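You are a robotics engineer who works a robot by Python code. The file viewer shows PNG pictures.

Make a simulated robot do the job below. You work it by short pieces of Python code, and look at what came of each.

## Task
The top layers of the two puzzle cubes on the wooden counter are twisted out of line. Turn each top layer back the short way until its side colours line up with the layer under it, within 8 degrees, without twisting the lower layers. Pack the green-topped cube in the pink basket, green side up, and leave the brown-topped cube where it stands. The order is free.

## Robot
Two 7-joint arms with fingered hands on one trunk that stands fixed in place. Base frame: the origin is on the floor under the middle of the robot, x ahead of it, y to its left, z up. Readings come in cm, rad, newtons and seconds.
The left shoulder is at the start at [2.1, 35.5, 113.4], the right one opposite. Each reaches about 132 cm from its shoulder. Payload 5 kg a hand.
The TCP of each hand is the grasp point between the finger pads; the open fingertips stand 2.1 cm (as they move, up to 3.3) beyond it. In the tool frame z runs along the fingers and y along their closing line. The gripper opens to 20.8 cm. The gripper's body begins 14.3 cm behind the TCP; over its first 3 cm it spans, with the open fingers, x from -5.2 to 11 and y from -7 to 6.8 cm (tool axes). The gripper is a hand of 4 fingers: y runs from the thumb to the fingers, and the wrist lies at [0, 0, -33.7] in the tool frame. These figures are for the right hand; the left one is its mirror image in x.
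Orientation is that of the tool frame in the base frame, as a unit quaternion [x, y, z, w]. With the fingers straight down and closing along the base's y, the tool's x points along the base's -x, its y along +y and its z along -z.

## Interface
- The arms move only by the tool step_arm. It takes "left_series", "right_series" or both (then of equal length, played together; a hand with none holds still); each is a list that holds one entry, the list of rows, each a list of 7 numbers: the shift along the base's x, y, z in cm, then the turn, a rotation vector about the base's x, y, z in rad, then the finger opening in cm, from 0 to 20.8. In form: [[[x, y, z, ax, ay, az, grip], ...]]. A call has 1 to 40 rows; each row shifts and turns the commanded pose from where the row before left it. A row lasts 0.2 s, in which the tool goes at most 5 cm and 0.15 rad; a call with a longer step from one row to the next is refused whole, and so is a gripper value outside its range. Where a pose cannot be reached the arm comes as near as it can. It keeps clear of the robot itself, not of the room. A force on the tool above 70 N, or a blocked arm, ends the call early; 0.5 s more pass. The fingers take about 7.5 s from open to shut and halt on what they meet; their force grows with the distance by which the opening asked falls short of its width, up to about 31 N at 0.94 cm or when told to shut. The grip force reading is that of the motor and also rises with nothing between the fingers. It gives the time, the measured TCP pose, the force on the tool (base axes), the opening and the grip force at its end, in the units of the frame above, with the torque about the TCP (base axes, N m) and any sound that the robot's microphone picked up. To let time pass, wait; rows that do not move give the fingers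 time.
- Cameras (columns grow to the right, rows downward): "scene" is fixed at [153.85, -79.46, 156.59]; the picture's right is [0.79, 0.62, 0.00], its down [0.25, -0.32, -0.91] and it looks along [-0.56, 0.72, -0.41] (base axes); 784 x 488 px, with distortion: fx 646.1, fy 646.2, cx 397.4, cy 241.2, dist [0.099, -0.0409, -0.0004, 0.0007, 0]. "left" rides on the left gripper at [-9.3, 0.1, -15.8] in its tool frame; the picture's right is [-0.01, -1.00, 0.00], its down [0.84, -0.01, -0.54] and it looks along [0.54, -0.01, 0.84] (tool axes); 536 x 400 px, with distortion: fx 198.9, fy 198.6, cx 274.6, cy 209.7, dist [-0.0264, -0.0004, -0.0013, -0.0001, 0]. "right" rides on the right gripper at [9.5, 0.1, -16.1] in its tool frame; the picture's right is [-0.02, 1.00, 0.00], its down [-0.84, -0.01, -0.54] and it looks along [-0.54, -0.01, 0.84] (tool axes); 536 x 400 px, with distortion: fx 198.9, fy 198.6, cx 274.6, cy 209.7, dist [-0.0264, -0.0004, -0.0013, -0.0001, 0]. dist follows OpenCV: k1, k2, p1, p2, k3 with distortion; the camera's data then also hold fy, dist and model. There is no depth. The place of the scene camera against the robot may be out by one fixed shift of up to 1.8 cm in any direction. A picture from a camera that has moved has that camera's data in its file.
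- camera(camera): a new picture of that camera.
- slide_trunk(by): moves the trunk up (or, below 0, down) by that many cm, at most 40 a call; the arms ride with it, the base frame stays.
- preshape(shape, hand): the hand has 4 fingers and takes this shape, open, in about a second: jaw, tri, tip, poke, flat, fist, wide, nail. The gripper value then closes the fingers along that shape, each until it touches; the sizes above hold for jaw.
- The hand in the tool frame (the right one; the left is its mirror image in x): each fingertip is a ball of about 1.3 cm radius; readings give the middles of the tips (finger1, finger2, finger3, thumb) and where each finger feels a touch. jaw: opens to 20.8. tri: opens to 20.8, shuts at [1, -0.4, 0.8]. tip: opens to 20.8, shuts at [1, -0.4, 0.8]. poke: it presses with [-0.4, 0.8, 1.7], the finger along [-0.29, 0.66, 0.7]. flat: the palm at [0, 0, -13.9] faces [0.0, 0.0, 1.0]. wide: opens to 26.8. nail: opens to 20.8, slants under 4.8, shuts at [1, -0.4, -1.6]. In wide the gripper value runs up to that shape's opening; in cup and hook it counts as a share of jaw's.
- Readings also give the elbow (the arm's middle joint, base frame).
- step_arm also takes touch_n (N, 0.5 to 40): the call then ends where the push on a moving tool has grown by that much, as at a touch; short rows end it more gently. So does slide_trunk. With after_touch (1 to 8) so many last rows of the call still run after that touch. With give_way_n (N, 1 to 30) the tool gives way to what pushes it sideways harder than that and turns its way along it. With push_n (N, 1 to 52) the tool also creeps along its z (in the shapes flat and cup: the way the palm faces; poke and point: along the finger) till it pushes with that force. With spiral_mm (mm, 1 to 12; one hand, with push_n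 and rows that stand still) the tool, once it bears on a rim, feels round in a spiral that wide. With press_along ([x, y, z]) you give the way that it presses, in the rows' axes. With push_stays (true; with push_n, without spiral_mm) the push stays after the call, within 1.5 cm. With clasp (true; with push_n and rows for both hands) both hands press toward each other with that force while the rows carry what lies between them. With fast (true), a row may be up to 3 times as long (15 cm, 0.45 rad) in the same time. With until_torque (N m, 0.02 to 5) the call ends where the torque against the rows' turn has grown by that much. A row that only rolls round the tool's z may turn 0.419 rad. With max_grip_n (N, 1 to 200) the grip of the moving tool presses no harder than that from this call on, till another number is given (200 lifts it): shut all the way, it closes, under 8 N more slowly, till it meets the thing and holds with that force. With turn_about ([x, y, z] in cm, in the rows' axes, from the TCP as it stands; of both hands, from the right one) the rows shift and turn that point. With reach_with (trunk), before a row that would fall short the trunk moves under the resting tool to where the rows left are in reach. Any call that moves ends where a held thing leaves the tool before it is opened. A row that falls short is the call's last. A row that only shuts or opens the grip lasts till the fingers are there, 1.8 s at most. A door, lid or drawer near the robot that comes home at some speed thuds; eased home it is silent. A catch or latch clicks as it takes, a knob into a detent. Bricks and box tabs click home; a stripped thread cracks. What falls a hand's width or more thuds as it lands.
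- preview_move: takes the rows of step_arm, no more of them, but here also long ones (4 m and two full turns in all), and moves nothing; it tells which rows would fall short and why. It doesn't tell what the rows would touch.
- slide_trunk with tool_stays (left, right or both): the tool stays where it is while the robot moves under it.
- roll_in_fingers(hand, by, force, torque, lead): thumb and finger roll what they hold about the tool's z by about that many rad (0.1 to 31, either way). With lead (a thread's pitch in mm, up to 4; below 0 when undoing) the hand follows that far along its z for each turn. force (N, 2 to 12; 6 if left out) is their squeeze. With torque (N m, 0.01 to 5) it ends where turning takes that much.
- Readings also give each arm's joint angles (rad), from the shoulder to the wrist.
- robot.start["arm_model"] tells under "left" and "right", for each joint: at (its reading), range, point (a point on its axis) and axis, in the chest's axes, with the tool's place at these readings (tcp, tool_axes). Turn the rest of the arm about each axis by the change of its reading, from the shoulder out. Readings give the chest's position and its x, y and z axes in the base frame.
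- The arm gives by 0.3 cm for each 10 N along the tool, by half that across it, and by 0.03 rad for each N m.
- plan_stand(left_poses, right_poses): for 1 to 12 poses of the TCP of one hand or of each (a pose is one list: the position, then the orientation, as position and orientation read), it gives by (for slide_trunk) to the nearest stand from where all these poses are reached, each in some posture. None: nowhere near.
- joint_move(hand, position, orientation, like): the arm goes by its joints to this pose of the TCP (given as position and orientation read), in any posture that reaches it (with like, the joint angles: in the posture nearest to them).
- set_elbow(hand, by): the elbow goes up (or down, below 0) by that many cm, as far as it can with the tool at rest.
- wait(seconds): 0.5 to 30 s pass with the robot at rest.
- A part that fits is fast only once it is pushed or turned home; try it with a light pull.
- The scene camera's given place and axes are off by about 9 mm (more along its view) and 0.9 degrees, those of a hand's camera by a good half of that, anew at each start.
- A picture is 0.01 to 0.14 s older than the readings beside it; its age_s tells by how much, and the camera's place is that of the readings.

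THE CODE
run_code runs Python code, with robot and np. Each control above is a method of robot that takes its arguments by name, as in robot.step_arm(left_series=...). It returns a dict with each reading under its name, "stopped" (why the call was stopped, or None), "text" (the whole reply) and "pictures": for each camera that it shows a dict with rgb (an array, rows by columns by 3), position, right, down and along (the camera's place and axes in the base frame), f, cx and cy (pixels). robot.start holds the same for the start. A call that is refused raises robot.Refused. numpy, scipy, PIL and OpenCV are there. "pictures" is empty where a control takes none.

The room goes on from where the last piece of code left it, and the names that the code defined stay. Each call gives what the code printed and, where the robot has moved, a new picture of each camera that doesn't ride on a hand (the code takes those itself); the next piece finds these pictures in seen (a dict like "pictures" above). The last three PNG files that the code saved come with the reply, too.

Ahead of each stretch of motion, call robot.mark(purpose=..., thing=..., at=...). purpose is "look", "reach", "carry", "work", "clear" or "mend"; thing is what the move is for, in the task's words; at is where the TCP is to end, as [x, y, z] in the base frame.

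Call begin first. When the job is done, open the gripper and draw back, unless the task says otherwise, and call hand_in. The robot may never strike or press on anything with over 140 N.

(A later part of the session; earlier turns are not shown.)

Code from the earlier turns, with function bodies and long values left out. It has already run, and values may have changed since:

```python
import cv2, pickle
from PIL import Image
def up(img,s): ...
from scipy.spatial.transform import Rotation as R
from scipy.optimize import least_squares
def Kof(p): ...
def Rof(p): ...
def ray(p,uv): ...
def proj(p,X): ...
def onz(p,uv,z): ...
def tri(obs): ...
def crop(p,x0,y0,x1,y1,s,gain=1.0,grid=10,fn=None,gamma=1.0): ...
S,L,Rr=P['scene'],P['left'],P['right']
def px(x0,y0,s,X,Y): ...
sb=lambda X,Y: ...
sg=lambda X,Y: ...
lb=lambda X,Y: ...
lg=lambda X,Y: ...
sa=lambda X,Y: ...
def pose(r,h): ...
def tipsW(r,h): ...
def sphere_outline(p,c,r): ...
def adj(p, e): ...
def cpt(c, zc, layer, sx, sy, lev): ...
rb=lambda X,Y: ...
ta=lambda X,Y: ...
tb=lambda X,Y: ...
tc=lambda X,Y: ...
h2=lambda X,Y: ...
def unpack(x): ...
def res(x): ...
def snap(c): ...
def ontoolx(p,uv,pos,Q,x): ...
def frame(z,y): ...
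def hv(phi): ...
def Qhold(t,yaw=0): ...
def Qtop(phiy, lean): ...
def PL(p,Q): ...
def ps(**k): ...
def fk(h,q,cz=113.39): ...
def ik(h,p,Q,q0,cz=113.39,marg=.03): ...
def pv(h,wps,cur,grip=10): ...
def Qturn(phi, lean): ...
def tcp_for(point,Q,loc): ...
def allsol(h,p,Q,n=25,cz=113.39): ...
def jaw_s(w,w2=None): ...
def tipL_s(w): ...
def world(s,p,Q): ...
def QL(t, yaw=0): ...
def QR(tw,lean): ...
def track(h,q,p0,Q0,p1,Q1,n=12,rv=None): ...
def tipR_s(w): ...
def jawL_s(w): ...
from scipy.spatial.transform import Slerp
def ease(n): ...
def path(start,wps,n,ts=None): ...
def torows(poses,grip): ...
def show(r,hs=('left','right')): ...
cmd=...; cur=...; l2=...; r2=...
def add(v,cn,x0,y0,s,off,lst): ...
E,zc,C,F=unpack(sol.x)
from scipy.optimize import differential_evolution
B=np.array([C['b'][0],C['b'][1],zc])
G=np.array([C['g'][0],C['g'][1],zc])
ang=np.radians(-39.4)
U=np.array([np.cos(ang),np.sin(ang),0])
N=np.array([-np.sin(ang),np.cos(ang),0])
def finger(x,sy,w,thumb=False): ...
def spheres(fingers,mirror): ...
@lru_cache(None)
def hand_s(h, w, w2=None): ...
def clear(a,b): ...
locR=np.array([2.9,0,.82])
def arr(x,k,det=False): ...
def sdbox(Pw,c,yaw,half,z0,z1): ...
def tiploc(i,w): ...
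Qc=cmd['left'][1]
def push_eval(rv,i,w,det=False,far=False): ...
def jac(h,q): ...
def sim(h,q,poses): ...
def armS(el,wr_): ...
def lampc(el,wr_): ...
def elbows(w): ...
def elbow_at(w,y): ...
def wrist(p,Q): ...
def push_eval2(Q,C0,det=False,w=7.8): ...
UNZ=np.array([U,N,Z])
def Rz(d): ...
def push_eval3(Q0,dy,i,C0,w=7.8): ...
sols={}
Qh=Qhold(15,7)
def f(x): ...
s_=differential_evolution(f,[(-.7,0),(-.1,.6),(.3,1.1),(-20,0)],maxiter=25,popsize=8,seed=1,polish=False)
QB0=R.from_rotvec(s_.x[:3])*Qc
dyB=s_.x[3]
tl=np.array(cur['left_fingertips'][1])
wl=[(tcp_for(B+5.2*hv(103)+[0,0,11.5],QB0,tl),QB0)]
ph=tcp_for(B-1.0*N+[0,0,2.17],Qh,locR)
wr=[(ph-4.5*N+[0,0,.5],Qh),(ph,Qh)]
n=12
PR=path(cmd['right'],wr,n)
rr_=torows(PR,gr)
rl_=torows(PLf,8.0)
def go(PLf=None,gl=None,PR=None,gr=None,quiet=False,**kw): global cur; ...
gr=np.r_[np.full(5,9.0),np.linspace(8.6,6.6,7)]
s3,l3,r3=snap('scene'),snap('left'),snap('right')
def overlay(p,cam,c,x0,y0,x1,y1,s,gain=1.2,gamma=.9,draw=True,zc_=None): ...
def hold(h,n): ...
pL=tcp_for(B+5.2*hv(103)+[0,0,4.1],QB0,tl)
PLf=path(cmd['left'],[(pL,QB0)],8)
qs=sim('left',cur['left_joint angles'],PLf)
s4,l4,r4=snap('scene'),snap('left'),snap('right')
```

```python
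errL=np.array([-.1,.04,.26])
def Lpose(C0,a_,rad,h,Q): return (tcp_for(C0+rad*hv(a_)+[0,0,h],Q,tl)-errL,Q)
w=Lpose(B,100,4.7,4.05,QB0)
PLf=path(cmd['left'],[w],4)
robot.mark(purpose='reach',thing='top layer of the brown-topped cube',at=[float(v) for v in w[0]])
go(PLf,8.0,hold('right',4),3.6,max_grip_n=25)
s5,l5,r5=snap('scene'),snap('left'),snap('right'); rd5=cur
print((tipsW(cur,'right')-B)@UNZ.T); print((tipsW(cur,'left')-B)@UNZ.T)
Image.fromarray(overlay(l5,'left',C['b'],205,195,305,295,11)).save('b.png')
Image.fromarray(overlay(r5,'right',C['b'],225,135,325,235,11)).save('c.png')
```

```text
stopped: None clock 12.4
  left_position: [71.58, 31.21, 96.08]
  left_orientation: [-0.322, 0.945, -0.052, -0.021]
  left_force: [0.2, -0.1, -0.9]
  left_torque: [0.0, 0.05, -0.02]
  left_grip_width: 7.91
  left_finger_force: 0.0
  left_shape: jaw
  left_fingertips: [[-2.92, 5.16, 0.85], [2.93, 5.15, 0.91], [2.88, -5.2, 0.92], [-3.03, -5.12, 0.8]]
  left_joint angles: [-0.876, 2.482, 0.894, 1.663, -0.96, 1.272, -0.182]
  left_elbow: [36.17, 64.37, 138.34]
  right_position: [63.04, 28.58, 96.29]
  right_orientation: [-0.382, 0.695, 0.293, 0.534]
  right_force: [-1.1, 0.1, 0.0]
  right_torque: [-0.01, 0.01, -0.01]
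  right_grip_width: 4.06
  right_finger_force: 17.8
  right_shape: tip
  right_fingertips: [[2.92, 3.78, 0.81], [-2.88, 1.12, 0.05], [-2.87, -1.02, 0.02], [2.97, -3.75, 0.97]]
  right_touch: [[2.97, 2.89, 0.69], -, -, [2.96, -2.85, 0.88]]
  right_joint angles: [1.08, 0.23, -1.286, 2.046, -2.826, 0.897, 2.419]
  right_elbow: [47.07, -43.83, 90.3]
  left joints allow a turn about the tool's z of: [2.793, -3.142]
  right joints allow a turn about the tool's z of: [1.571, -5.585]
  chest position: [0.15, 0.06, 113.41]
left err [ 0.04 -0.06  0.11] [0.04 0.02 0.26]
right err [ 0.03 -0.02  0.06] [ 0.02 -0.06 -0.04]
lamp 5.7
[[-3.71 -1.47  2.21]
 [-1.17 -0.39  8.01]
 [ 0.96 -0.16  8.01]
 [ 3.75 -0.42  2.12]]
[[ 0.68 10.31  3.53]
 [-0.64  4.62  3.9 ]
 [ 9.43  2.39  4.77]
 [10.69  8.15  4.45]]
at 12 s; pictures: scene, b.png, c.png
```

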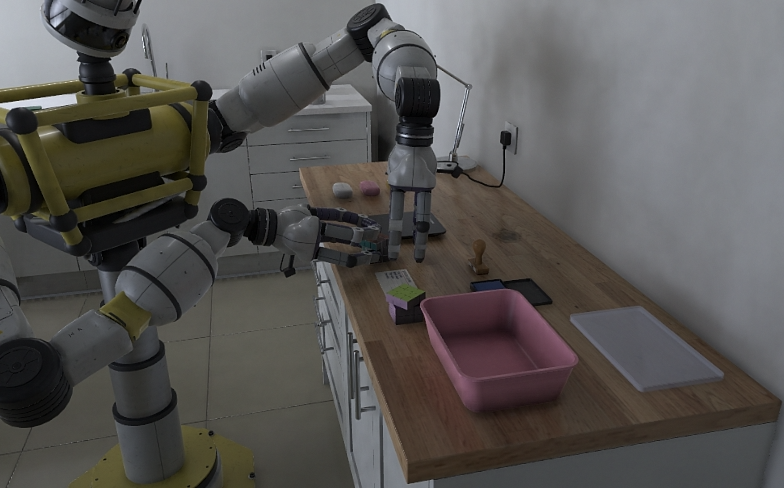

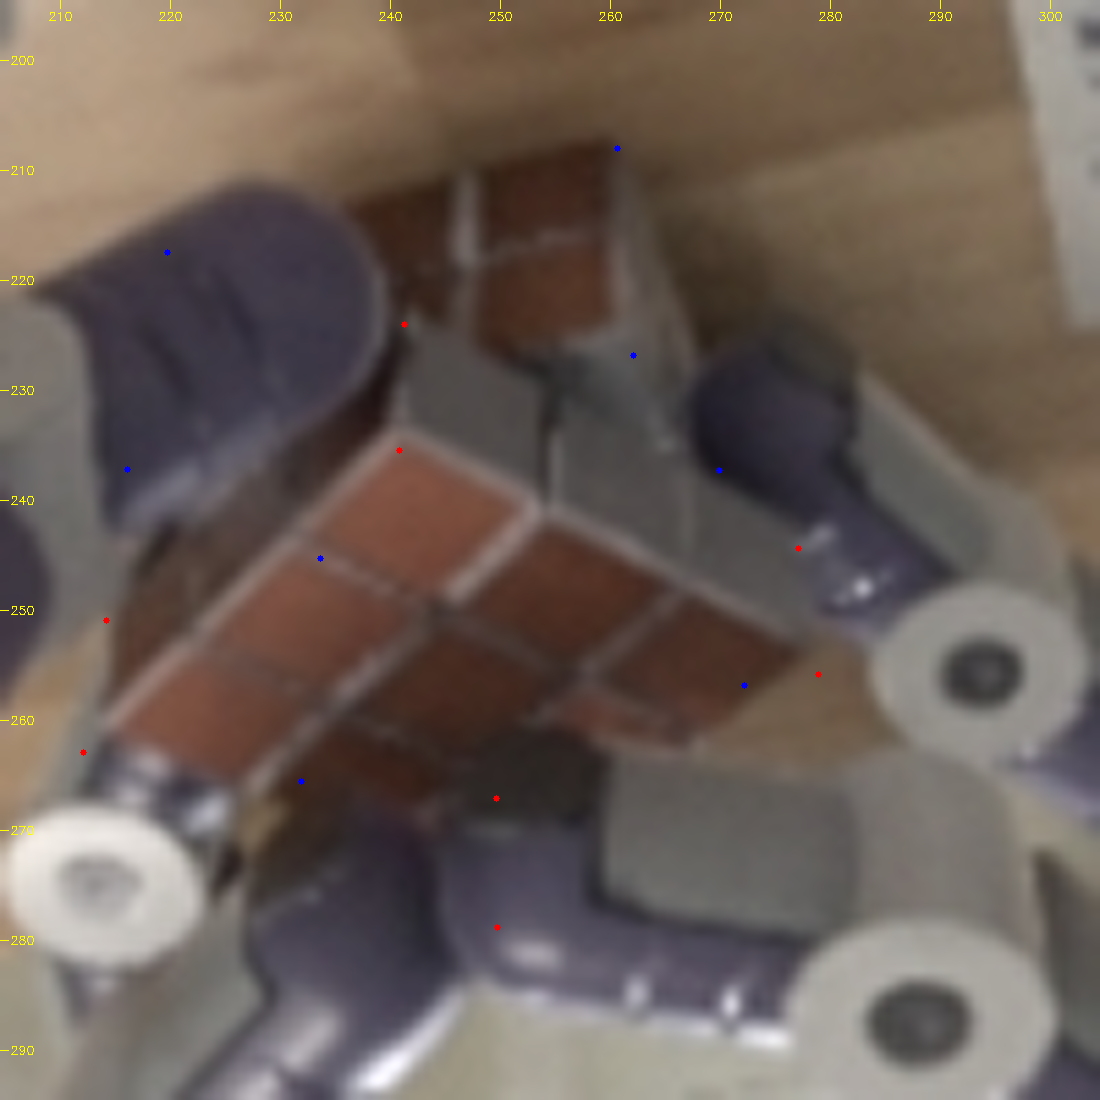

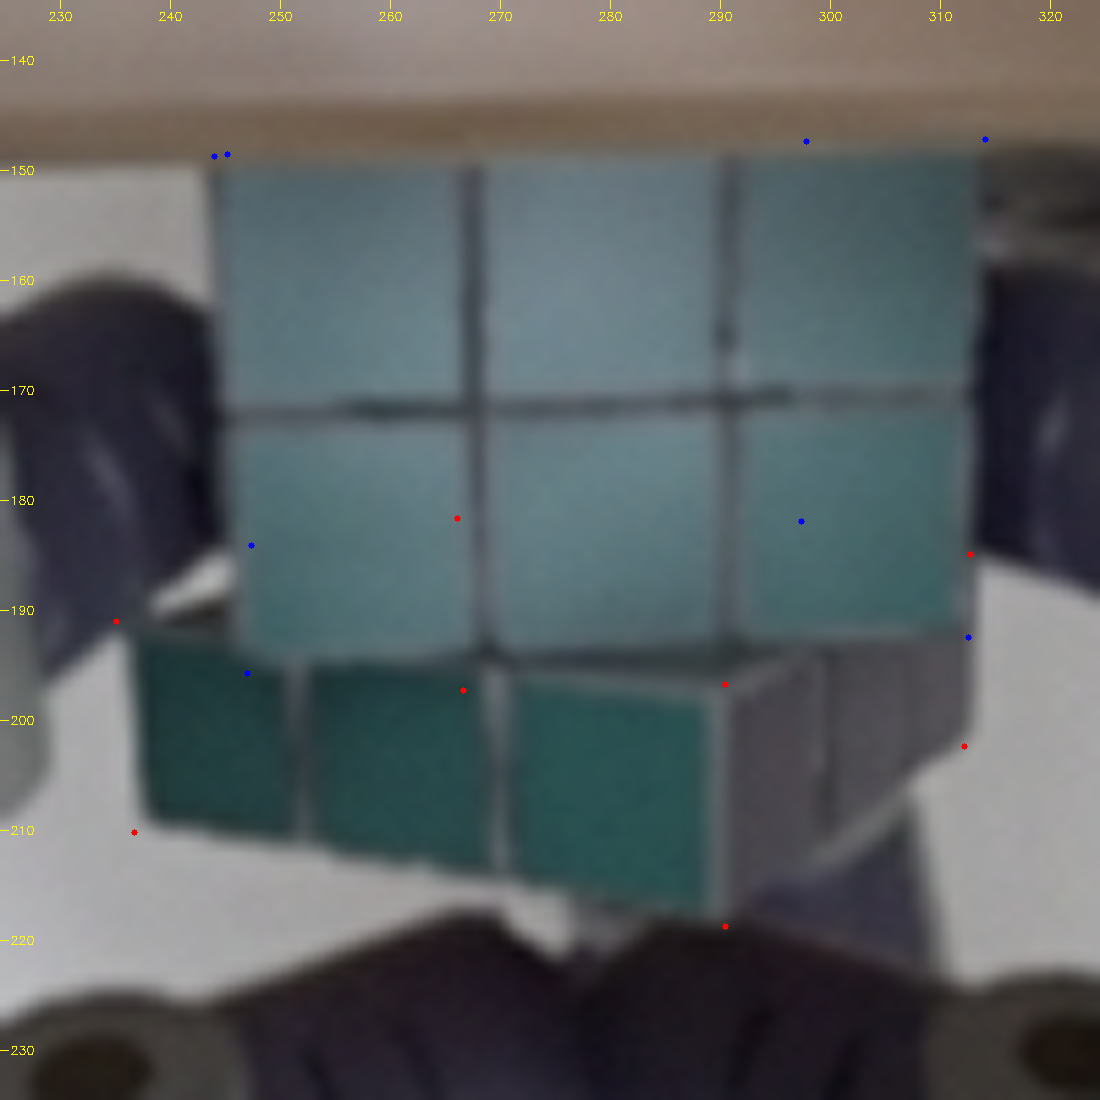

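```python
errL=np.array([0,0,.1]); Bc=B+.08*N+.03*U
n=10; s=ease(n)
PLf=[cmd['left']]+[Lpose(Bc,99+(63-99)*u,4.37+.3*max(0,1-u*12),4.1,Rz(dyB*u)*QB0) for u in s[1:]]
robot.mark(purpose='work',thing='top layer of the brown-topped cube',at=[float(v) for v in PLf[-1][0]])
go(PLf,8.0,touch_n=16)
s6,l6,r6=snap('scene'),snap('left'),snap('right'); rd6=cur
print((tipsW(cur,'right')-B)@UNZ.T); print((tipsW(cur,'left')-B)@UNZ.T)
cb=C['b'].copy();cb[4]=cb[3];cb[:2]=Bc[:2]
Image.fromarray(overlay(l6,'left',cb,180,190,290,300,10)).save('b.png')
Image.fromarray(overlay(r6,'right',cb,225,135,325,235,11)).save('c.png')
```

```text
stopped: None clock 14.8
  left_position: [72.47, 27.53, 96.33]
  left_orientation: [-0.192, 0.98, -0.048, -0.028]
  left_force: [1.1, -0.3, -0.2]
  left_torque: [0.03, -0.04, -0.07]
  left_grip_width: 7.95
  left_finger_force: 0.0
  left_shape: jaw
  left_fingertips: [[-2.92, 5.16, 0.85], [2.86, 5.43, 0.9], [2.88, -5.2, 0.92], [-3.07, -5.34, 0.79]]
  left_touch: [-, [3.97, 4.83, 1.24], -, -]
  left_joint angles: [-0.934, 2.541, 0.963, 1.602, -0.953, 1.319, -0.419]
  left_elbow: [38.56, 61.81, 137.51]
  right_position: [63.04, 28.53, 96.3]
  right_orientation: [-0.382, 0.695, 0.293, 0.533]
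  right_force: [-0.8, -0.7, 0.8]
  right_torque: [0.0, 0.05, -0.04]
  right_grip_width: 4.1
  right_finger_force: 17.0
  right_shape: tip
  right_fingertips: [[2.93, 3.92, 0.91], [-2.93, 1.19, 0.14], [-2.85, -1.33, 0.16], [2.97, -3.75, 0.97]]
  right_touch: [[3.04, 2.92, 0.81], -, -, [2.91, -2.67, 1.03]]
  right_joint angles: [1.08, 0.23, -1.286, 2.046, -2.826, 0.899, 2.419]
  right_elbow: [47.07, -43.83, 90.3]
  left joints allow a turn about the tool's z of: [2.618, -3.316]
  chest position: [0.15, 0.03, 113.4]
left err [ 0.03 -0.12  0.15] [0.12 0.04 0.04]
right err [ 0.03 -0.07  0.07] [-0.02  0.02 -0.01]
lamp 8.0
[[-3.83 -1.44  2.18]
 [-1.22 -0.34  8.04]
 [ 1.29 -0.03  7.96]
 [ 3.78 -0.46  2.13]]
[[ 4.89  9.04  3.79]
 [ 1.9   4.1   4.14]
 [11.22 -0.94  5.01]
 [14.18  4.22  4.71]]
at 15 s; pictures: scene, b.png, c.png
```

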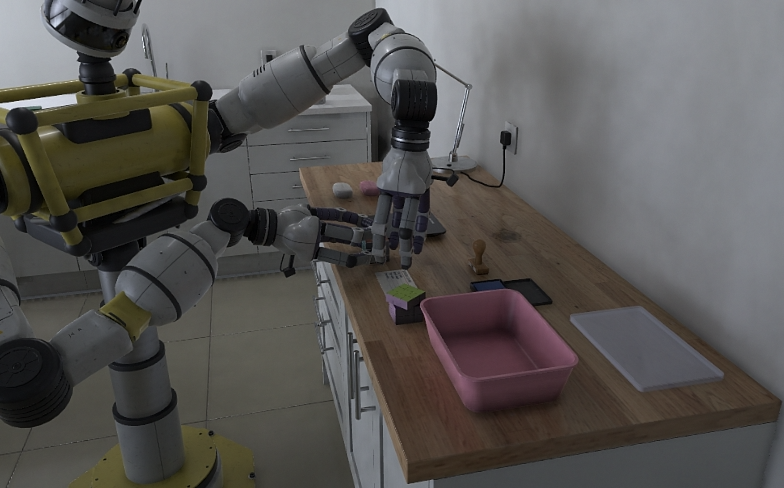

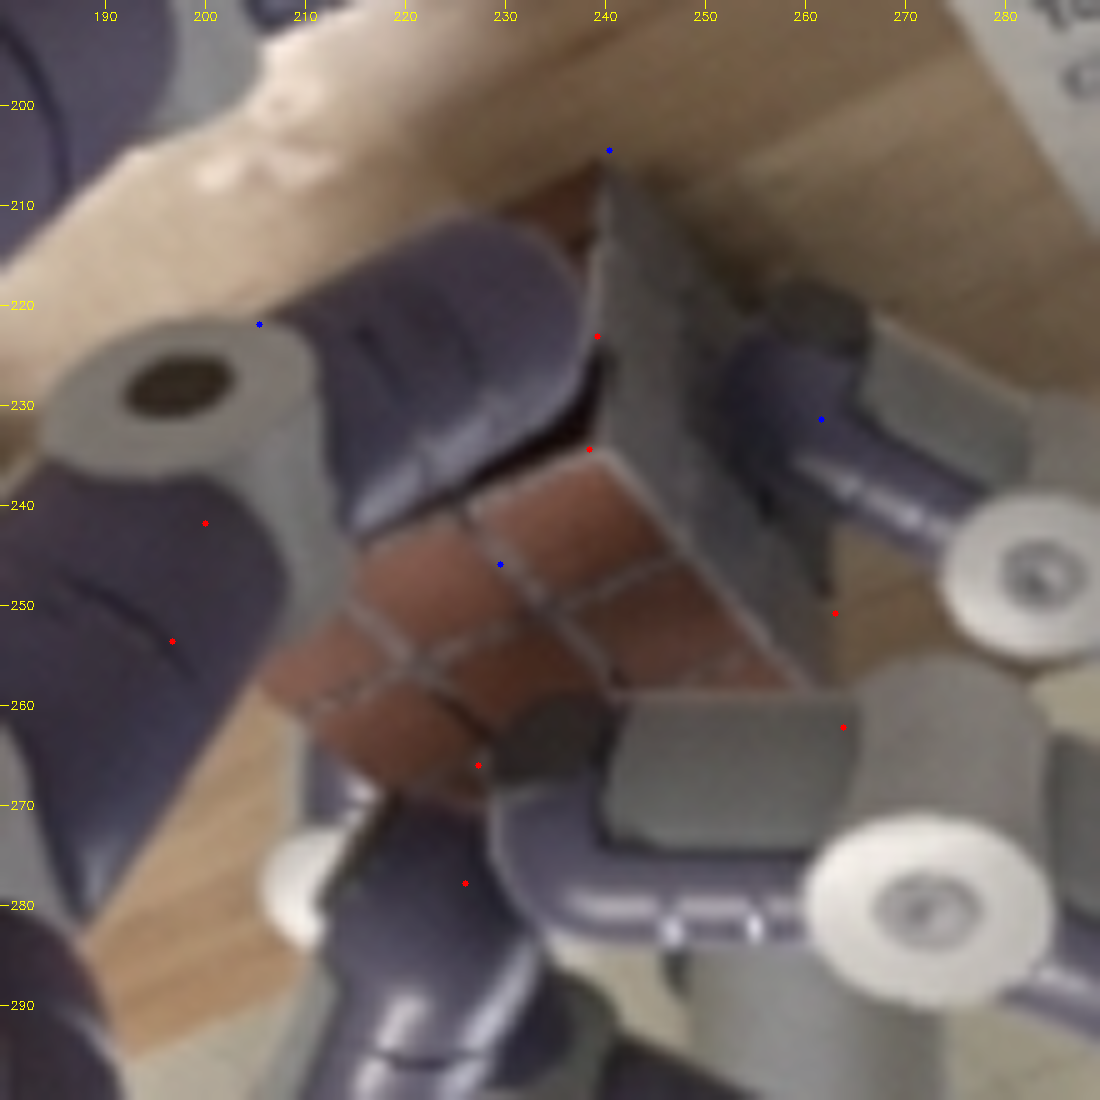

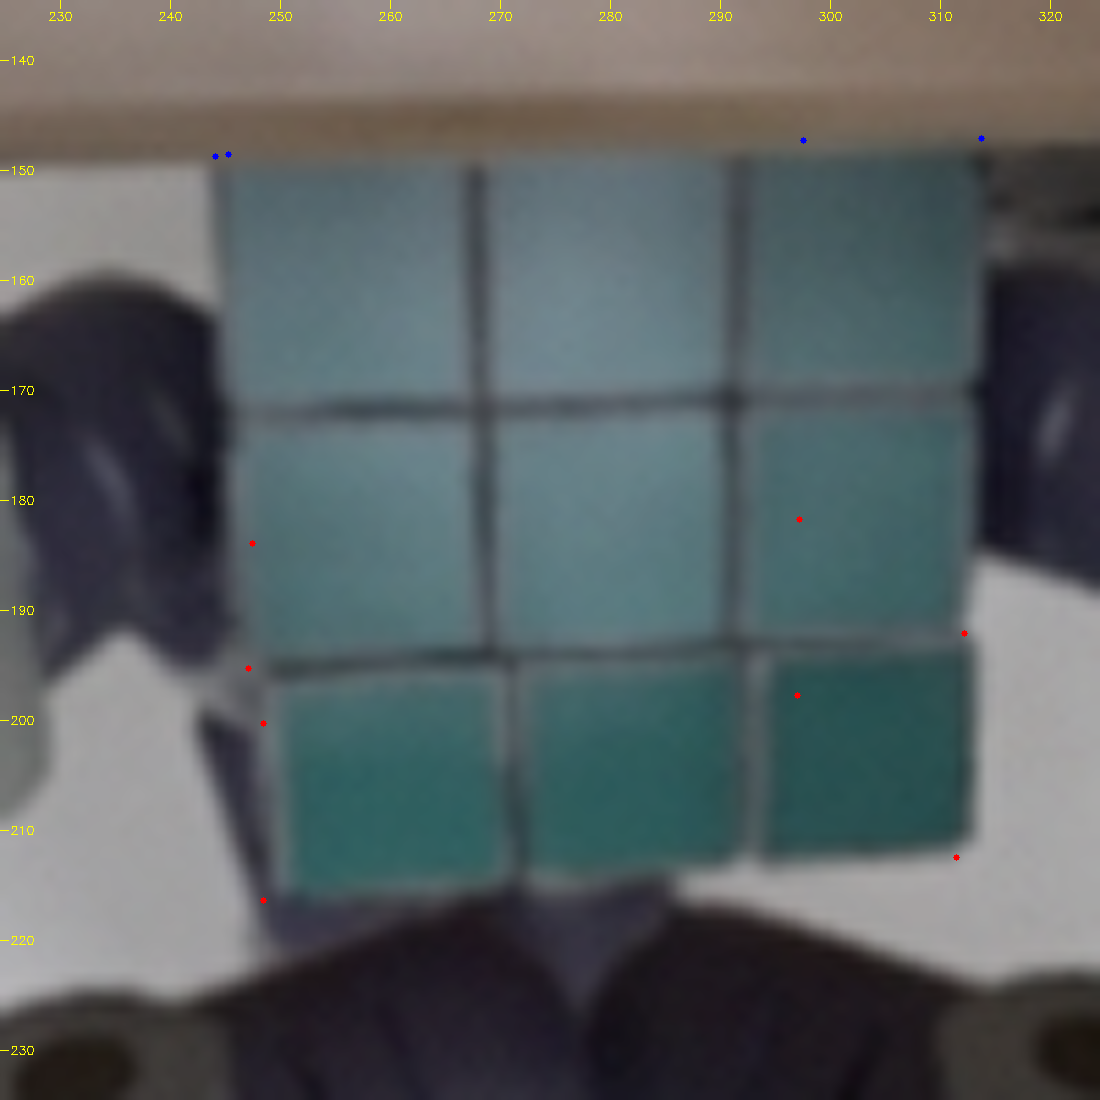

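```python
S2=adj(S,E['scene']);R0=adj(Rr,E['right']);l2a=adj(l2,E['left']);r2a=adj(r2,E['right'])
rimS=[(392,492),(405,478),(500,463),(620,449),(660,448),(685,457),(760,542),(850,640),(866,660),(850,681),(700,703),(565,722),(530,720),(505,695),(450,597),(400,512)]
rimR=[(601,600),(612,613),(650,637),(668,646),(700,637),(760,613)]
rimR2=[(168,361),(80,378),(5,394)]
def rr_sd(P2,b):
    d=P2-b[:2];cs,sn=np.cos(b[2]),np.sin(b[2]);q=np.c_[np.abs(d@[cs,sn])-b[3]+b[5],np.abs(d@[-sn,cs])-b[4]+b[5]]
    return np.linalg.norm(np.maximum(q,0),axis=1)+np.minimum(q.max(1),0)-b[5]
def fb(b):
    Pw=[onz(S2,sa(*q),b[6])[:2] for q in rimS]+[onz(R0,h2(*q),b[6])[:2] for q in rimR]
    P3=[onz(r2a,h2(*q),b[6])[:2] for q in rimR2]
    return np.r_[rr_sd(np.array(Pw),b),.2*rr_sd(np.array(P3),b)]
sbk=least_squares(fb,[108.7,5.3,-.68,13,9.6,2.5,99.5],loss='soft_l1',f_scale=.2); BK=sbk.x
print(BK,np.degrees(BK[2]),sbk.fun); print('rel G',UNZ@(np.r_[BK[:2],BK[6]]-G))
for q in [(545,815),(600,812),(790,785),(807,770),(520,790),(420,620)]: print('bottom',UNZ@(onz(S2,sa(*q),zc)-np.r_[BK[:2],zc]))
def bask(b): return sdbox(b,BK[:2],BK[2],[BK[3]-2,BK[4]-2],zc,BK[6]-2).min()-2
QhG=Qhold(15,1); phG=tcp_for(G-.7*N+[0,0,2.17],QhG,locR)
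HG=np.vstack([world(hand_s('right',5.0,0.),phG,QhG),world(hand_s('right',6.5),phG,QhG)[:84]]); HGc=HG[:-84]
print('holder-basket',bask(HG))
Qc=cmd['left'][1]
def push_eval4(Q0,dy,i,w=7.8):
    s=hand_s('left',w); c=[];cc=[];ct=[];ws=[];cb=[]
    for a_,rad,h in ((103,5.3,11),(103,5.3,7),(103,5.3,4.1),(98,4.55,4.1),(80,4.55,4.1),(64,4.55,4.1),(68,5.5,5),(80,6,9)):
        Q=Rz(dy*min(1,max(0,98-a_)/34+(h>4.5 and a_<100)))*Q0
        p=tcp_for(G+rad*hv(a_)+[0,0,h],Q,tiploc(i,w)); b=world(s,p,Q); c.append(clear(HG if h>10 else HGc,b)[0])
        m=np.ones(len(b),bool); m[21*i+17:21*i+21]=False
        cc.append(sdbox(b[m],G,ang+np.radians(np.clip(a_-63,0,35.7)*(h<4.5 or a_>100)),[2.78,2.78],zc+3.7,zc+5.56).min())
        cc.append(sdbox(b[m],G,ang,[2.78,2.78],zc,zc+3.7).min())
        ct.append((b[:,2]-b[:,3]).min()-zc); ws.append(wrist(p,Q)); cb.append(bask(b))
    return np.array(c),min(cc),min(ct),np.array(ws),min(cb)
ELB=np.array([42.0,61.9,131.7])
for i in (1,0):
  for seed in (1,2):
    def f(x):
        c,cc,ct,ws,cb=push_eval4(R.from_rotvec(x[:3])*Qc,x[3],i)
        return -min(c.min(),2.2)+3*max(0,.8-cc)+3*max(0,2.3-ct)+.4*np.linalg.norm(x[:3])+.5*max(0,np.linalg.norm(ws-ELB,axis=1).max()-45.8)+max(0,2.2-cb)
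    s_=differential_evolution(f,[(-1.4,1.4)]*3+[(-20,0)],maxiter=30,popsize=8,seed=seed,polish=False)
    Q0=R.from_rotvec(s_.x[:3])*Qc; dy=s_.x[3]; M=UNZ@Q0.as_matrix(); sols[i,seed]=(Q0,dy)
    c,cc,ct,ws,cb=push_eval4(Q0,dy,i)
    print(i,s_.x,round(s_.fun,2),c,round(cc,2),round(ct,2),round(cb,2),'z',M[:,2],'y',M[:,1],ws[2],ws[5],np.linalg.norm(ws-ELB,axis=1).max())
```

```text
[108.57   5.95  -0.68  13.5    9.64   2.52  98.7 ] -39.13171053613114 [-0.05 -0.06  0.07 -0.02 -0.02  0.06 -0.03  0.1   0.16  0.08 -0.05 -0.13  0.14 -0.02 -0.04  0.06 -0.02  0.31 -0.02 -0.39 -0.46  0.02 -0.07  0.06
  0.32]
rel G [20.7  10.16  7.65]
bottom [10.77 -7.27  0.  ]
bottom [11.21 -4.38  0.  ]
bottom [11.4  6.3  0. ]
bottom [10.42  7.77  0.  ]
bottom [ 8.47 -7.88  0.  ]
bottom [-8.84 -8.49  0.  ]
holder-basket 1.8711469960539597
1 [ -0.54  -1.14  -0.34 -13.44] -1.33 [2.85 1.85 1.88 1.97 1.95 1.89 1.88 2.65] 1.69 2.34 2.22 z [ 0.95 -0.07 -0.32] y [-0.15  0.79 -0.59] [ 64.43  35.6  111.44] [ 71.42  37.8  111.44] 43.09232019139187
1 [ -0.53  -1.14  -0.34 -13.98] -1.33 [2.85 1.85 1.86 1.89 1.97 1.94 1.89 2.65] 1.69 2.36 2.21 z [ 0.94 -0.06 -0.32] y [-0.15  0.8  -0.58] [ 64.35  35.45 111.5 ] [ 71.54  37.85 111.5 ] 43.11708817303514
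0 [-1.05 -0.08  0.71 -4.67] 4.99 [ 2.67 -0.21 -2.15 -1.96 -1.86 -1.92 -2.12  1.8 ] 0.25 2.4 2.49 z [ 0.83 -0.37 -0.42] y [-0.55 -0.46 -0.69] [ 76.48  42.39 114.84] [ 80.45  40.43 114.84] 47.1579883396364
0 [-1.04 -0.08  0.71 -4.61] 4.99 [ 2.71 -0.22 -2.13 -1.95 -1.86 -1.94 -2.12  1.82] 0.26 2.43 2.43 z [ 0.82 -0.37 -0.43] y [-0.56 -0.46 -0.69] [ 76.73  42.25 115.18] [ 80.66  40.25 115.18] 47.28574205740012
at 15 s; pictures: none, as the robot has not moved
```

```python
def rimpts(b,inset=0,z=None):
    o=[]
    for k,(sx,sy) in enumerate(((1,1),(-1,1),(-1,-1),(1,-1))):
        for t in np.linspace(k*np.pi/2,(k+1)*np.pi/2,6): o.append([sx*(b[3]-inset-b[5])+b[5]*np.cos(t),sy*(b[4]-inset-b[5])+b[5]*np.sin(t)])
    o=np.array(o+[o[0]]); o=np.vstack([np.linspace(o[i],o[i+1],6) for i in range(len(o)-1)])
    cs,sn=np.cos(b[2]),np.sin(b[2]); return np.c_[o@np.array([[cs,sn],[-sn,cs]])+b[:2],np.full(len(o),b[6] if z is None else z)]
def drawpts(im,pa,X,x0,y0,s,col=(0,255,0)):
    Xc=(X-pa['position'])@Rof(pa).T; ok=(Xc[:,2]>1)&(np.hypot(Xc[:,0],Xc[:,1])<2.2*Xc[:,2])
    for u in (proj(pa,X)[ok]-[x0,y0]+.5)*s: cv2.circle(im,(int(u[0]),int(u[1])),1,col,-1)
ims=[]
im=crop(l2,320,0,440,50,8,gain=1.2);drawpts(im,l2a,rimpts(BK,2.1,zc),320,0,8);Image.fromarray(im).save('a.png')
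im=crop(l6,0,0,536,400,2,gain=1.2,grid=50);drawpts(im,adj(l6,E['left']),rimpts(BK),0,0,2);Image.fromarray(im).save('b.png')
a=crop(r2,0,110,110,220,6,gain=1.2,grid=50);drawpts(a,r2a,rimpts(BK),0,110,6)
b=crop(Rr,290,230,400,340,6,gain=1.2,grid=50);drawpts(b,R0,rimpts(BK),290,230,6);drawpts(b,R0,rimpts(BK,2.1,zc),290,230,6,(0,0,255))
Image.fromarray(np.hstack([a,b])).save('c.png')
```

```text
at 15 s; pictures: a.png, b.png, c.png
```

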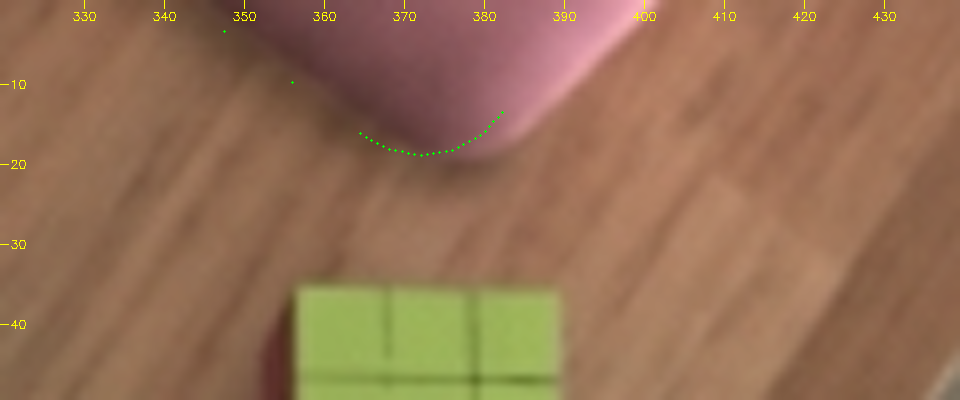

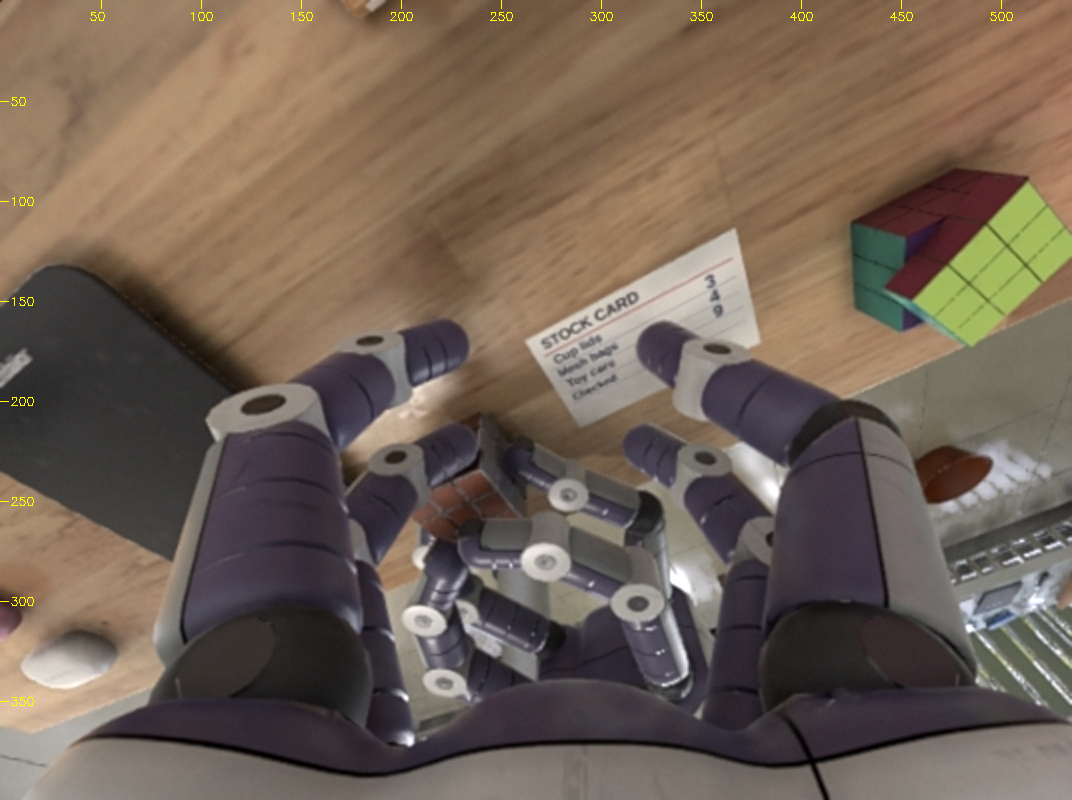

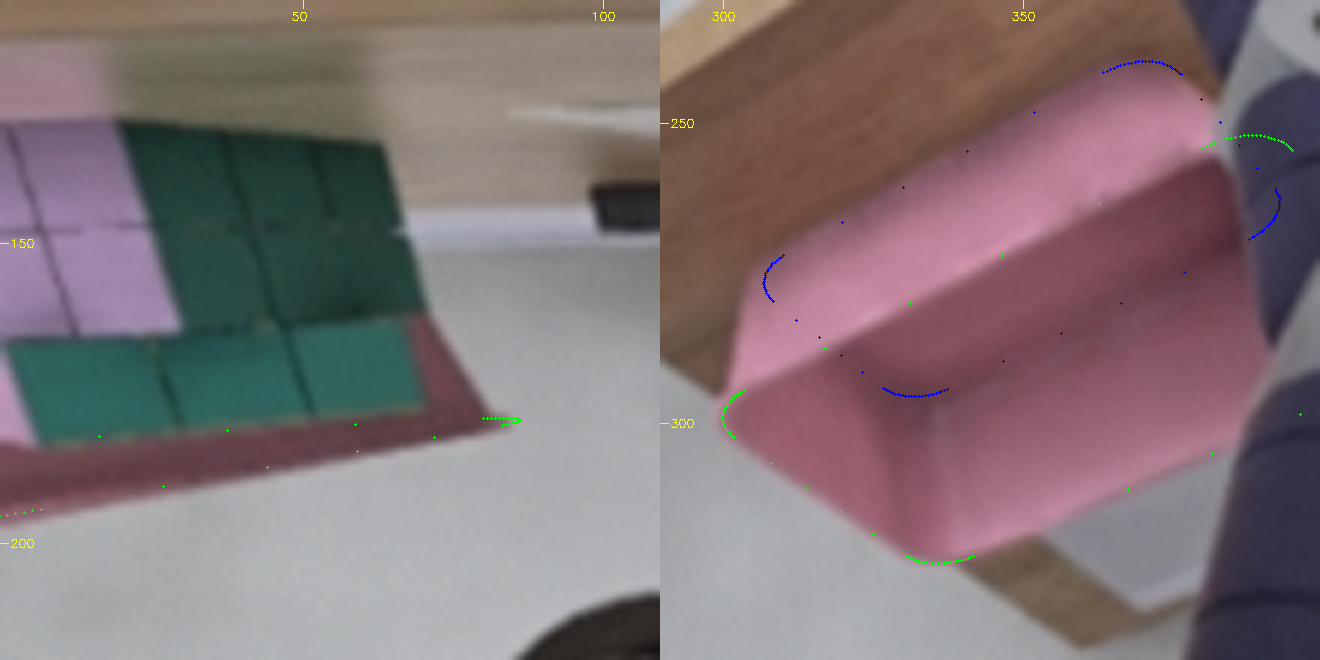

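```python
sbk=least_squares(lambda b:fb(np.r_[b,98.95]),BK[:6],loss='soft_l1',f_scale=.2); BK=np.r_[sbk.x,98.95]; print(BK,UNZ@(np.r_[BK[:2],BK[6]]-G))
def elbow_worst(w):
    e=elbows(w); a=np.arctan2(e[:,2]-113.4,e[:,0]-2.1); return e[np.abs(a-(np.pi/2-1.1)).argmin()]
def f(x):
    c,cc,ct,ws,cb=push_eval4(R.from_rotvec(x[:3])*Qc,x[3],1)
    lc=min(lampc(elbow_worst(w),w) for w in ws[[2,5,6]])
    return -min(c.min(),1.8)+3*max(0,.8-cc)+3*max(0,2.3-ct)+.4*np.linalg.norm(x[:3])+.5*max(0,np.linalg.norm(ws-ELB,axis=1).max()-46.2)+max(0,1.8-cb)+.3*max(0,6.5-lc)
for seed in (1,2):
    s_=differential_evolution(f,[(-1.2,0),(-1.4,0),(-1,.6),(-20,10)],maxiter=35,popsize=8,seed=seed,polish=False)
    Q0=R.from_rotvec(s_.x[:3])*Qc; dy=s_.x[3]; M=UNZ@Q0.as_matrix(); sols['g',seed]=(Q0,dy)
    c,cc,ct,ws,cb=push_eval4(Q0,dy,1)
    print(s_.x,round(s_.fun,2),c,round(cc,2),round(ct,2),round(cb,2),'z',M[:,2],'y',M[:,1],ws[2],ws[5],np.linalg.norm(ws-ELB,axis=1),np.array([lampc(elbow_worst(w),w) for w in ws]))
    p=tcp_for(G+4.5*hv(64)+[0,0,4.1],Rz(dy)*Q0,tl);Q1=Rz(dy)*Q0
    print('tips',(np.array([p+Q1.apply(tiploc(i,7.8)) for i in range(4)])-G)@UNZ.T,'cam',(p+Q1.apply([-9.3,0,-15.8])-G)@UNZ.T)
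```

```text
[108.7    5.63  -0.68  13.3    9.56   2.29  98.95] [21.    9.99  7.9 ]
[-0.75 -0.49 -0.03  9.48] -1.44 [2.87 1.86 2.26 2.07 2.33 2.36 2.55 2.65] 0.83 2.57 2.41 z [ 0.75 -0.34 -0.57] y [-0.45  0.36 -0.82] [ 79.4   39.69 119.33] [ 77.4   35.02 119.33] [43.84 44.51 45.22 45.66 45.84 46.14 46.02 44.24] [4.18 5.5  6.61 7.1  6.85 7.41 7.43 4.95]
tips [[ 3.85  9.53  4.75]
 [ 1.91  4.1   4.1 ]
 [ 7.18  1.19 12.58]
 [ 9.12  6.62 13.23]] cam [-4.59 17.67 19.16]
[-0.75 -0.49 -0.02  9.36] -1.44 [2.87 1.86 2.26 2.06 2.32 2.36 2.55 2.65] 0.83 2.57 2.42 z [ 0.75 -0.34 -0.57] y [-0.46  0.36 -0.81] [ 79.33  39.63 119.36] [ 77.39  34.97 119.36] [43.81 44.48 45.19 45.63 45.83 46.15 46.02 44.25] [4.18 5.5  6.61 7.09 6.86 7.43 7.45 4.97]
tips [[ 3.85  9.53  4.75]
 [ 1.91  4.1   4.1 ]
 [ 7.19  1.19 12.57]
 [ 9.13  6.62 13.22]] cam [-4.59 17.65 19.18]
at 15 s; pictures: none, as the robot has not moved
```

```python
Q0,dy=sols['g',1]
for a_ in (4,6,8):
    c,cc,ct,ws,cb=push_eval4(Rz(a_)*Q0,9.5-a_,1); print(a_,c,cc,ct,cb,np.linalg.norm(ws-ELB,axis=1).max())
QG0=Rz(4)*Q0; dyG=5.5
Qmid=Slerp([0,1],R.concatenate([Qc,QG0]))(.2)
wl=[Lpose(Bc,65,5.3,4.5,Qc),Lpose(Bc+3*U,60,7,10,Qmid)]
n=13
PLf=path(cmd['left'],wl,n,ts=[0,.2,1])
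p0,Qq=cmd['right']
PR=hold('right',5)+path(cmd['right'],[(p0-6.5*hv(95)+[0,0,.8],Qq)],8)[1:]
gr=np.r_[5.5,6.2,6.8,7.4,8.0,np.full(8,8.4)]
print(np.array([clear(world(hand_s('right',round(g,1)),*a),world(hand_s('left',7.8),*b))[0] for g,a,b in zip(gr,PR[1:],PLf[1:])]))
qs=sim('left',cur['left_joint angles'],PLf); lc=np.array([lampc(*fk('left',q)[2][[3,5]]) for q in qs]);print('lamp',lc)
assert lc.min()>4
robot.mark(purpose='clear',thing='brown-topped cube',at=[float(v) for v in PR[-1][0]])
go(PLf,8.0,PR,gr)
s7,l7,r7=snap('scene'),snap('left'),snap('right'); rd7=cur
u=proj(adj(l7,E['left']),B+[0,0,3])[0].astype(int); print(u)
Image.fromarray(overlay(l7,'left',cb,u[0]-45,u[1]-45,u[0]+45,u[1]+45,11)).save('b.png')
u=proj(adj(r7,E['right']),B+[0,0,3])[0].astype(int); print(u)
Image.fromarray(overlay(r7,'right',cb,u[0]-40,u[1]-40,u[0]+40,u[1]+40,13)).save('c.png')
```

```text
4 [2.86 1.86 2.42 2.21 2.43 2.36 2.55 2.65] 0.8268797369880885 2.5663348571386564 2.414898246090366 46.135036278953216
6 [2.86 1.86 2.51 2.29 2.49 2.36 2.55 2.65] 0.8268797369880885 2.5663348571386564 2.4148982460903694 46.135036278953216
8 [2.86 1.86 2.61 2.38 2.55 2.36 2.55 2.65] 0.8268797369880894 2.5663348571386564 2.414898246090366 46.135036278953216
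[2.57 2.68 2.6  2.59 2.59 2.78 3.37 4.37 5.55 6.78 7.89 8.64 9.02]
lamp [7.76 7.75 7.72 7.71 7.55 7.06 6.63 6.27 5.98 5.8  5.73 5.76 5.82 5.87]
stopped: None clock 17.7
  left_position: [77.08, 26.6, 103.15]
  left_orientation: [-0.189, 0.973, -0.13, 0.009]
  left_force: [-0.6, 0.0, 0.0]
  left_torque: [0.06, 0.01, 0.01]
  left_grip_width: 7.94
  left_finger_force: 0.1
  left_shape: jaw
  left_fingertips: [[-2.92, 5.16, 0.85], [2.9, 5.1, 0.93], [2.88, -5.2, 0.92], [-3.07, -5.34, 0.79]]
  left_joint angles: [-0.922, 2.499, 1.03, 1.518, -0.909, 1.281, -0.497]
  left_elbow: [37.72, 63.6, 137.48]
  right_position: [59.46, 23.22, 97.05]
  right_orientation: [-0.382, 0.695, 0.293, 0.534]
  right_force: [-0.1, -0.7, 0.0]
  right_torque: [-0.02, 0.02, -0.01]
  right_grip_width: 8.31
  right_finger_force: 0.2
  right_shape: tip
  right_fingertips: [[2.94, 5.4, 0.97], [-2.9, 5.38, 0.78], [-2.97, -5.51, 0.84], [2.9, -5.46, 0.93]]
  right_joint angles: [1.058, 0.326, -1.271, 2.199, -2.826, 0.951, 2.435]
  right_elbow: [45.62, -48.41, 89.78]
  left joints allow a turn about the tool's z of: [2.618, -3.491]
  right joints allow a turn about the tool's z of: [1.571, -5.585]
  chest position: [0.15, 0.05, 113.43]
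left err [-0.08 -0.13  0.09] [ 0.09 -0.06 -0.12]
right err [ 0.12 -0.02  0.02] [ 0.02 -0.06 -0.04]
lamp 6.3
[212 240]
Traceback (most recent call last):
  File "code32", line 20, in <module>
    Image.fromarray(overlay(l7,'left',cb,u[0]-45,u[1]-45,u[0]+45,u[1]+45,11)).save('b.png')
                    ~~~~~~~^^^^^^^^^^^^^^^^^^^^^^^^^^^^^^^^^^^^^^^^^^^^^^^^^
  File "code25", line 29, in overlay
    u=(proj(pa,cpt(c,zc_,l,sx,sy,lev))[0]-[x0,y0]+.5)*s
               ~~~^^^^^^^^^^^^^^^^^^^
  File "code6", line 11, in cpt
    a=c[4] if layer=='t' else c[3]; h=c[2]/2
                              ~^^^
IndexError: invalid index to scalar variable.
at 18 s; pictures: scene
```

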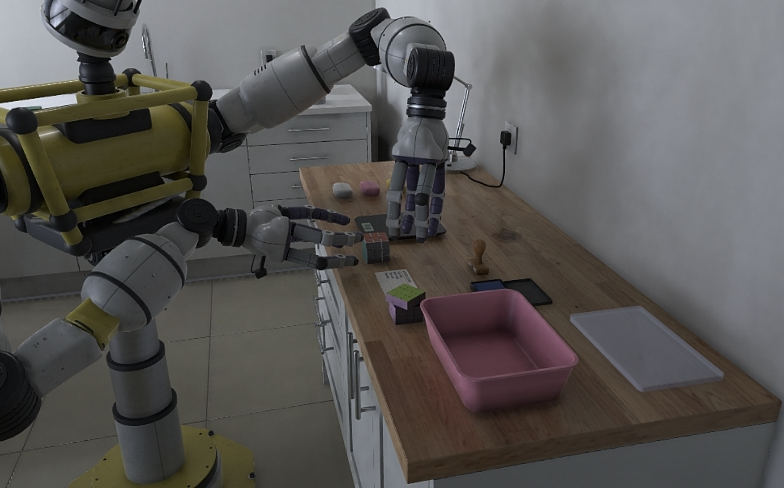

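```python
cubeB=C['b'].copy();cubeB[4]=cubeB[3];cubeB[:2]=Bc[:2]
u=proj(adj(r7,E['right']),B+[0,0,3])[0].astype(int)
Image.fromarray(overlay(r7,'right',cubeB,u[0]-38,u[1]-38,u[0]+38,u[1]+38,13)).save('c.png')
# way to green
n=20
wl=[Lpose(G-4*U,103,6.0,10.5,QG0),Lpose(G,103,5.5,8.0,QG0)]
PLf=path(cmd['left'],wl,n,ts=[0,.78,1])
wr=[(phG-6.8*N-4*U+[0,0,.8],QhG),(phG-4.8*N+[0,0,.3],QhG),(phG,QhG)]
PR=path(cmd['right'],wr,n,ts=[0,.55,.75,1])
gr=np.r_[np.full(n-5,8.4),np.linspace(8.0,6.6,5)]
print('hands',np.array([clear(world(hand_s('right',round(g,1)),*a),world(hand_s('left',7.8),*b))[0] for g,a,b in zip(gr,PR[1:],PLf[1:])]))
def cubec(b,c): return min(sdbox(b,c[:2],c[4],[2.8,2.8],zc+3.7,zc+5.6).min(),sdbox(b,c[:2],c[3],[2.8,2.8],zc,zc+3.7).min())
Wr=[world(hand_s('right',round(g,1)),*a) for g,a in zip(gr,PR[1:])];Wl=[world(hand_s('left',7.8),*a) for a in PLf[1:]]
print('R green',np.array([cubec(b,C['g']) for b in Wr]));print('R brown',min(cubec(b,cubeB) for b in Wr),'R basket',min(bask(b) for b in Wr))
print('L green',min(cubec(b,C['g']) for b in Wl),'L basket',min(bask(b) for b in Wl),'stamp',min(clear(b,np.array([[85.8,40.5,97,4]]))[0] for b in Wl))
qs=sim('left',cur['left_joint angles'],PLf); lc=np.array([lampc(*fk('left',q)[2][[3,5]]) for q in qs]);print('lamp',lc,qs[-1])
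print(np.array([wrist(*a) for a in PLf[::4]]))
print(robot.preview_move(left_series=[torows(PLf,8.)],right_series=[torows(PR,gr)])['text'])
```

```text
hands [ 9.17  8.92  8.48  8.33  8.59  9.09  9.69 10.27 10.76 10.66 10.    9.33  8.66  7.96  7.16  6.05  4.73  3.83  3.35  3.08]
R green [17.12 15.74 13.65 11.23  8.85  6.73  5.18  3.94  2.89  2.6   2.86  2.65  2.38  2.42  1.9   0.9   0.37  0.45  0.55  0.38]
R brown 3.828452437604902 R basket 2.0061252097630193
L green 2.019257173363931 L basket 5.662702859020814 stamp 6.247302187977288
lamp [ 6.13  5.92  5.49  4.85  3.99  3.12  2.25  1.4   0.57 -0.22 -0.96 -1.61 -2.16 -2.58 -2.61 -2.26 -1.05  0.2   1.17  1.83  2.16] [-1.12  2.43  1.08  1.51 -0.64  0.55 -0.86]
[[ 74.93  35.19 135.6 ]
 [ 74.77  37.32 135.8 ]
 [ 74.58  40.03 133.77]
 [ 74.66  41.73 129.48]
 [ 75.96  41.31 125.22]
 [ 77.85  39.26 123.12]]
every row is in reach
left fingertips at the last pose, as now bent (base frame): [[93.8, 18.6, 99.7], [88.6, 16.2, 99.0], [90.3, 10.4, 107.5], [95.5, 12.9, 108.3]]
right fingertips at the last pose, as now bent (base frame): [[81.6, 14.1, 93.2], [82.5, 15.2, 98.8], [91.0, 8.5, 98.8], [90.1, 7.4, 93.2]]
at 18 s; pictures: scene, c.png
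```

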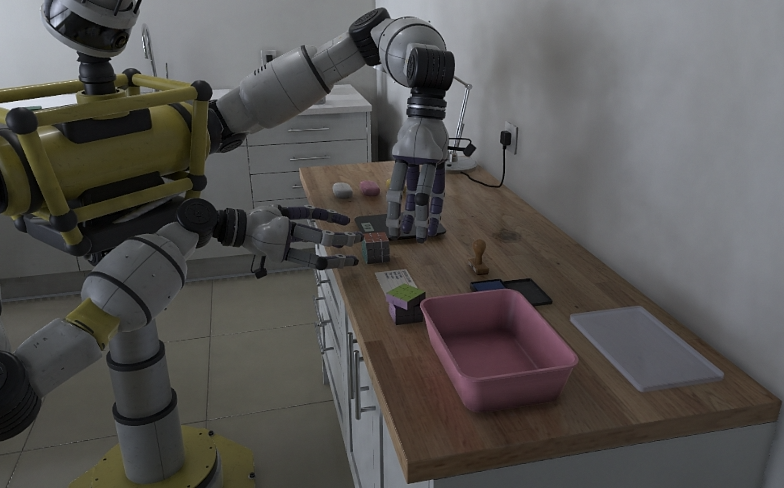

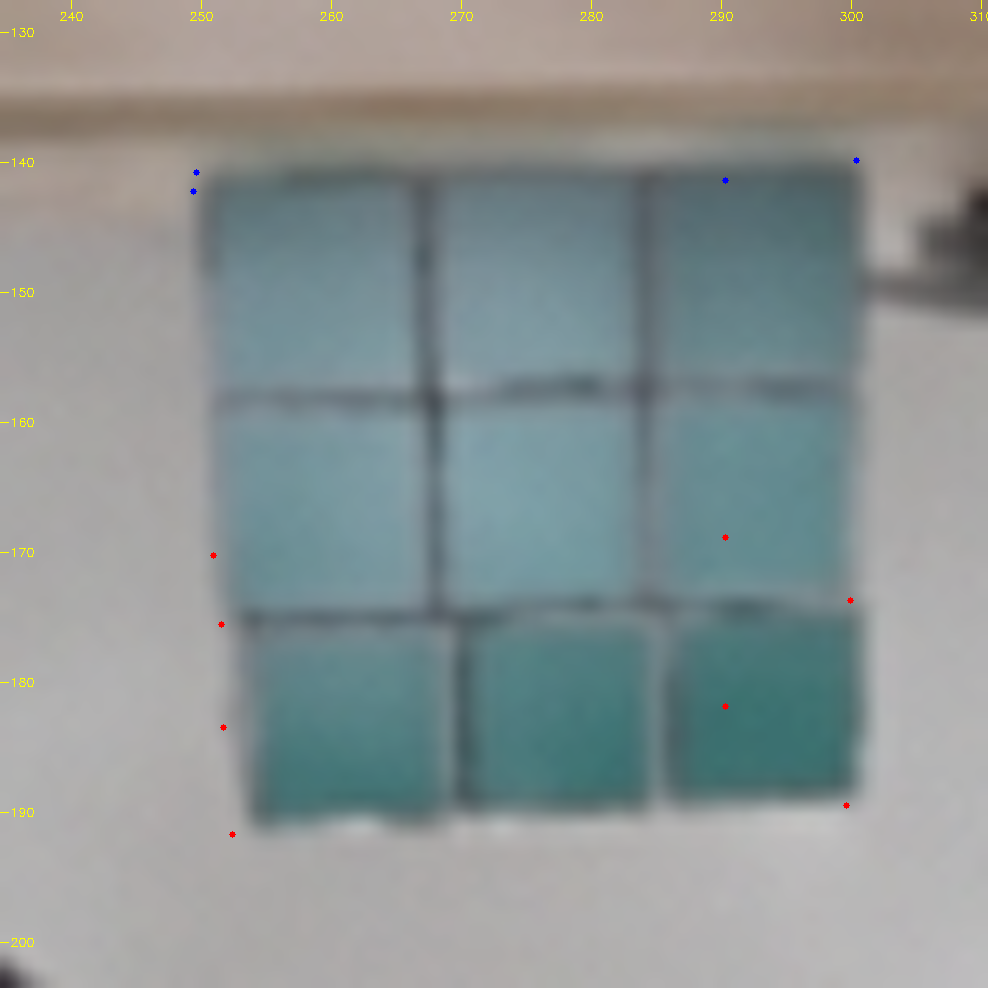

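```python
QG0=Rz(8)*Q0; dyG=1.5
def wpath(start,wps,n,ts=None):
    P_=path((wrist(*start),start[1]),wps,n,ts); return [(w+Q.apply([0,0,33.7]),Q) for w,Q in P_]
hov=Lpose(G,103,5.5,8.0,Rz(1)*QG0); wh=wrist(*hov); print(wh,np.linalg.norm(wh-ELB))
sl=Slerp([0,1],R.concatenate([cmd['left'][1],hov[1]]))
PLf=wpath(cmd['left'],[(np.array([77.2,33.6,133.]),sl(.45)),(np.array([78.,34.5,128.]),sl(.85)),(wh,hov[1])],n,ts=[0,.38,.75,1])
Wl=[world(hand_s('left',7.8),*a) for a in PLf[1:]]
print('hands',np.array([clear(a,b)[0] for a,b in zip(Wr,Wl)]))
print('L green',min(cubec(b,C['g']) for b in Wl),'L basket',min(bask(b) for b in Wl),'stamp',min(clear(b,np.array([[85.8,40.5,97,4]]))[0] for b in Wl))
qs=sim('left',cur['left_joint angles'],PLf); lc=np.array([lampc(*fk('left',q)[2][[3,5]]) for q in qs]);print('lamp',lc,qs[-1])
print((np.array([p+Q.apply(tl) for p,Q in PLf[::2]])-G)@UNZ.T)
print((np.array([p+Q.apply(locR) for p,Q in PR[::2]])-G)@UNZ.T)
print(robot.preview_move(left_series=[torows(PLf,8.)],right_series=[torows(PR,gr)])['text'])
```

```text
[ 75.88  38.24 123.12] 42.20193433353987
hands [9.01 9.02 8.63 8.2  7.88 7.72 7.67 7.73 7.75 7.78 7.79 7.89 7.74 7.37 6.78 5.83 4.73 3.87 3.29 2.97]
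L green 2.0105308228461167 L basket 5.319015300024641 stamp 6.5018696067866575
lamp [6.13 6.19 6.31 6.47 6.64 6.75 6.8  6.78 6.67 6.52 6.32 6.09 5.82 5.52 5.18 4.88 4.13 3.04 2.09 1.43 1.1 ] [-1.12  2.41  1.1   1.58 -0.85  0.49 -0.61]
[[-22.36   5.93   9.9 ]
 [-20.6    5.62   9.85]
 [-16.63   4.97   9.77]
 [-12.41   4.4    9.79]
 [ -8.65   4.02   9.98]
 [ -5.55   3.88  10.09]
 [ -2.75   3.91  10.12]
 [ -0.32   4.04  10.19]
 [  0.13   4.45   9.4 ]
 [ -0.73   5.07   8.38]
 [ -1.24   5.36   7.9 ]]
[[-28.33  -7.69   2.97]
 [-25.65  -7.97   2.97]
 [-19.86  -8.49   2.97]
 [-14.07  -8.77   2.97]
 [ -9.21  -8.63   2.97]
 [ -5.33  -7.97   2.97]
 [ -2.39  -6.81   2.86]
 [ -0.19  -5.65   2.5 ]
 [  0.71  -3.98   2.31]
 [  0.41  -1.76   2.2 ]
 [  0.    -0.7    2.17]]
every row is in reach
left fingertips at the last pose, as now bent (base frame): [[93.6, 19.1, 99.7], [88.6, 16.2, 99.0], [90.8, 10.6, 107.5], [95.8, 13.6, 108.3]]
right fingertips at the last pose, as now bent (base frame): [[81.6, 14.1, 93.2], [82.5, 15.2, 98.8], [91.0, 8.5, 98.8], [90.1, 7.4, 93.2]]
at 18 s; pictures: scene
```

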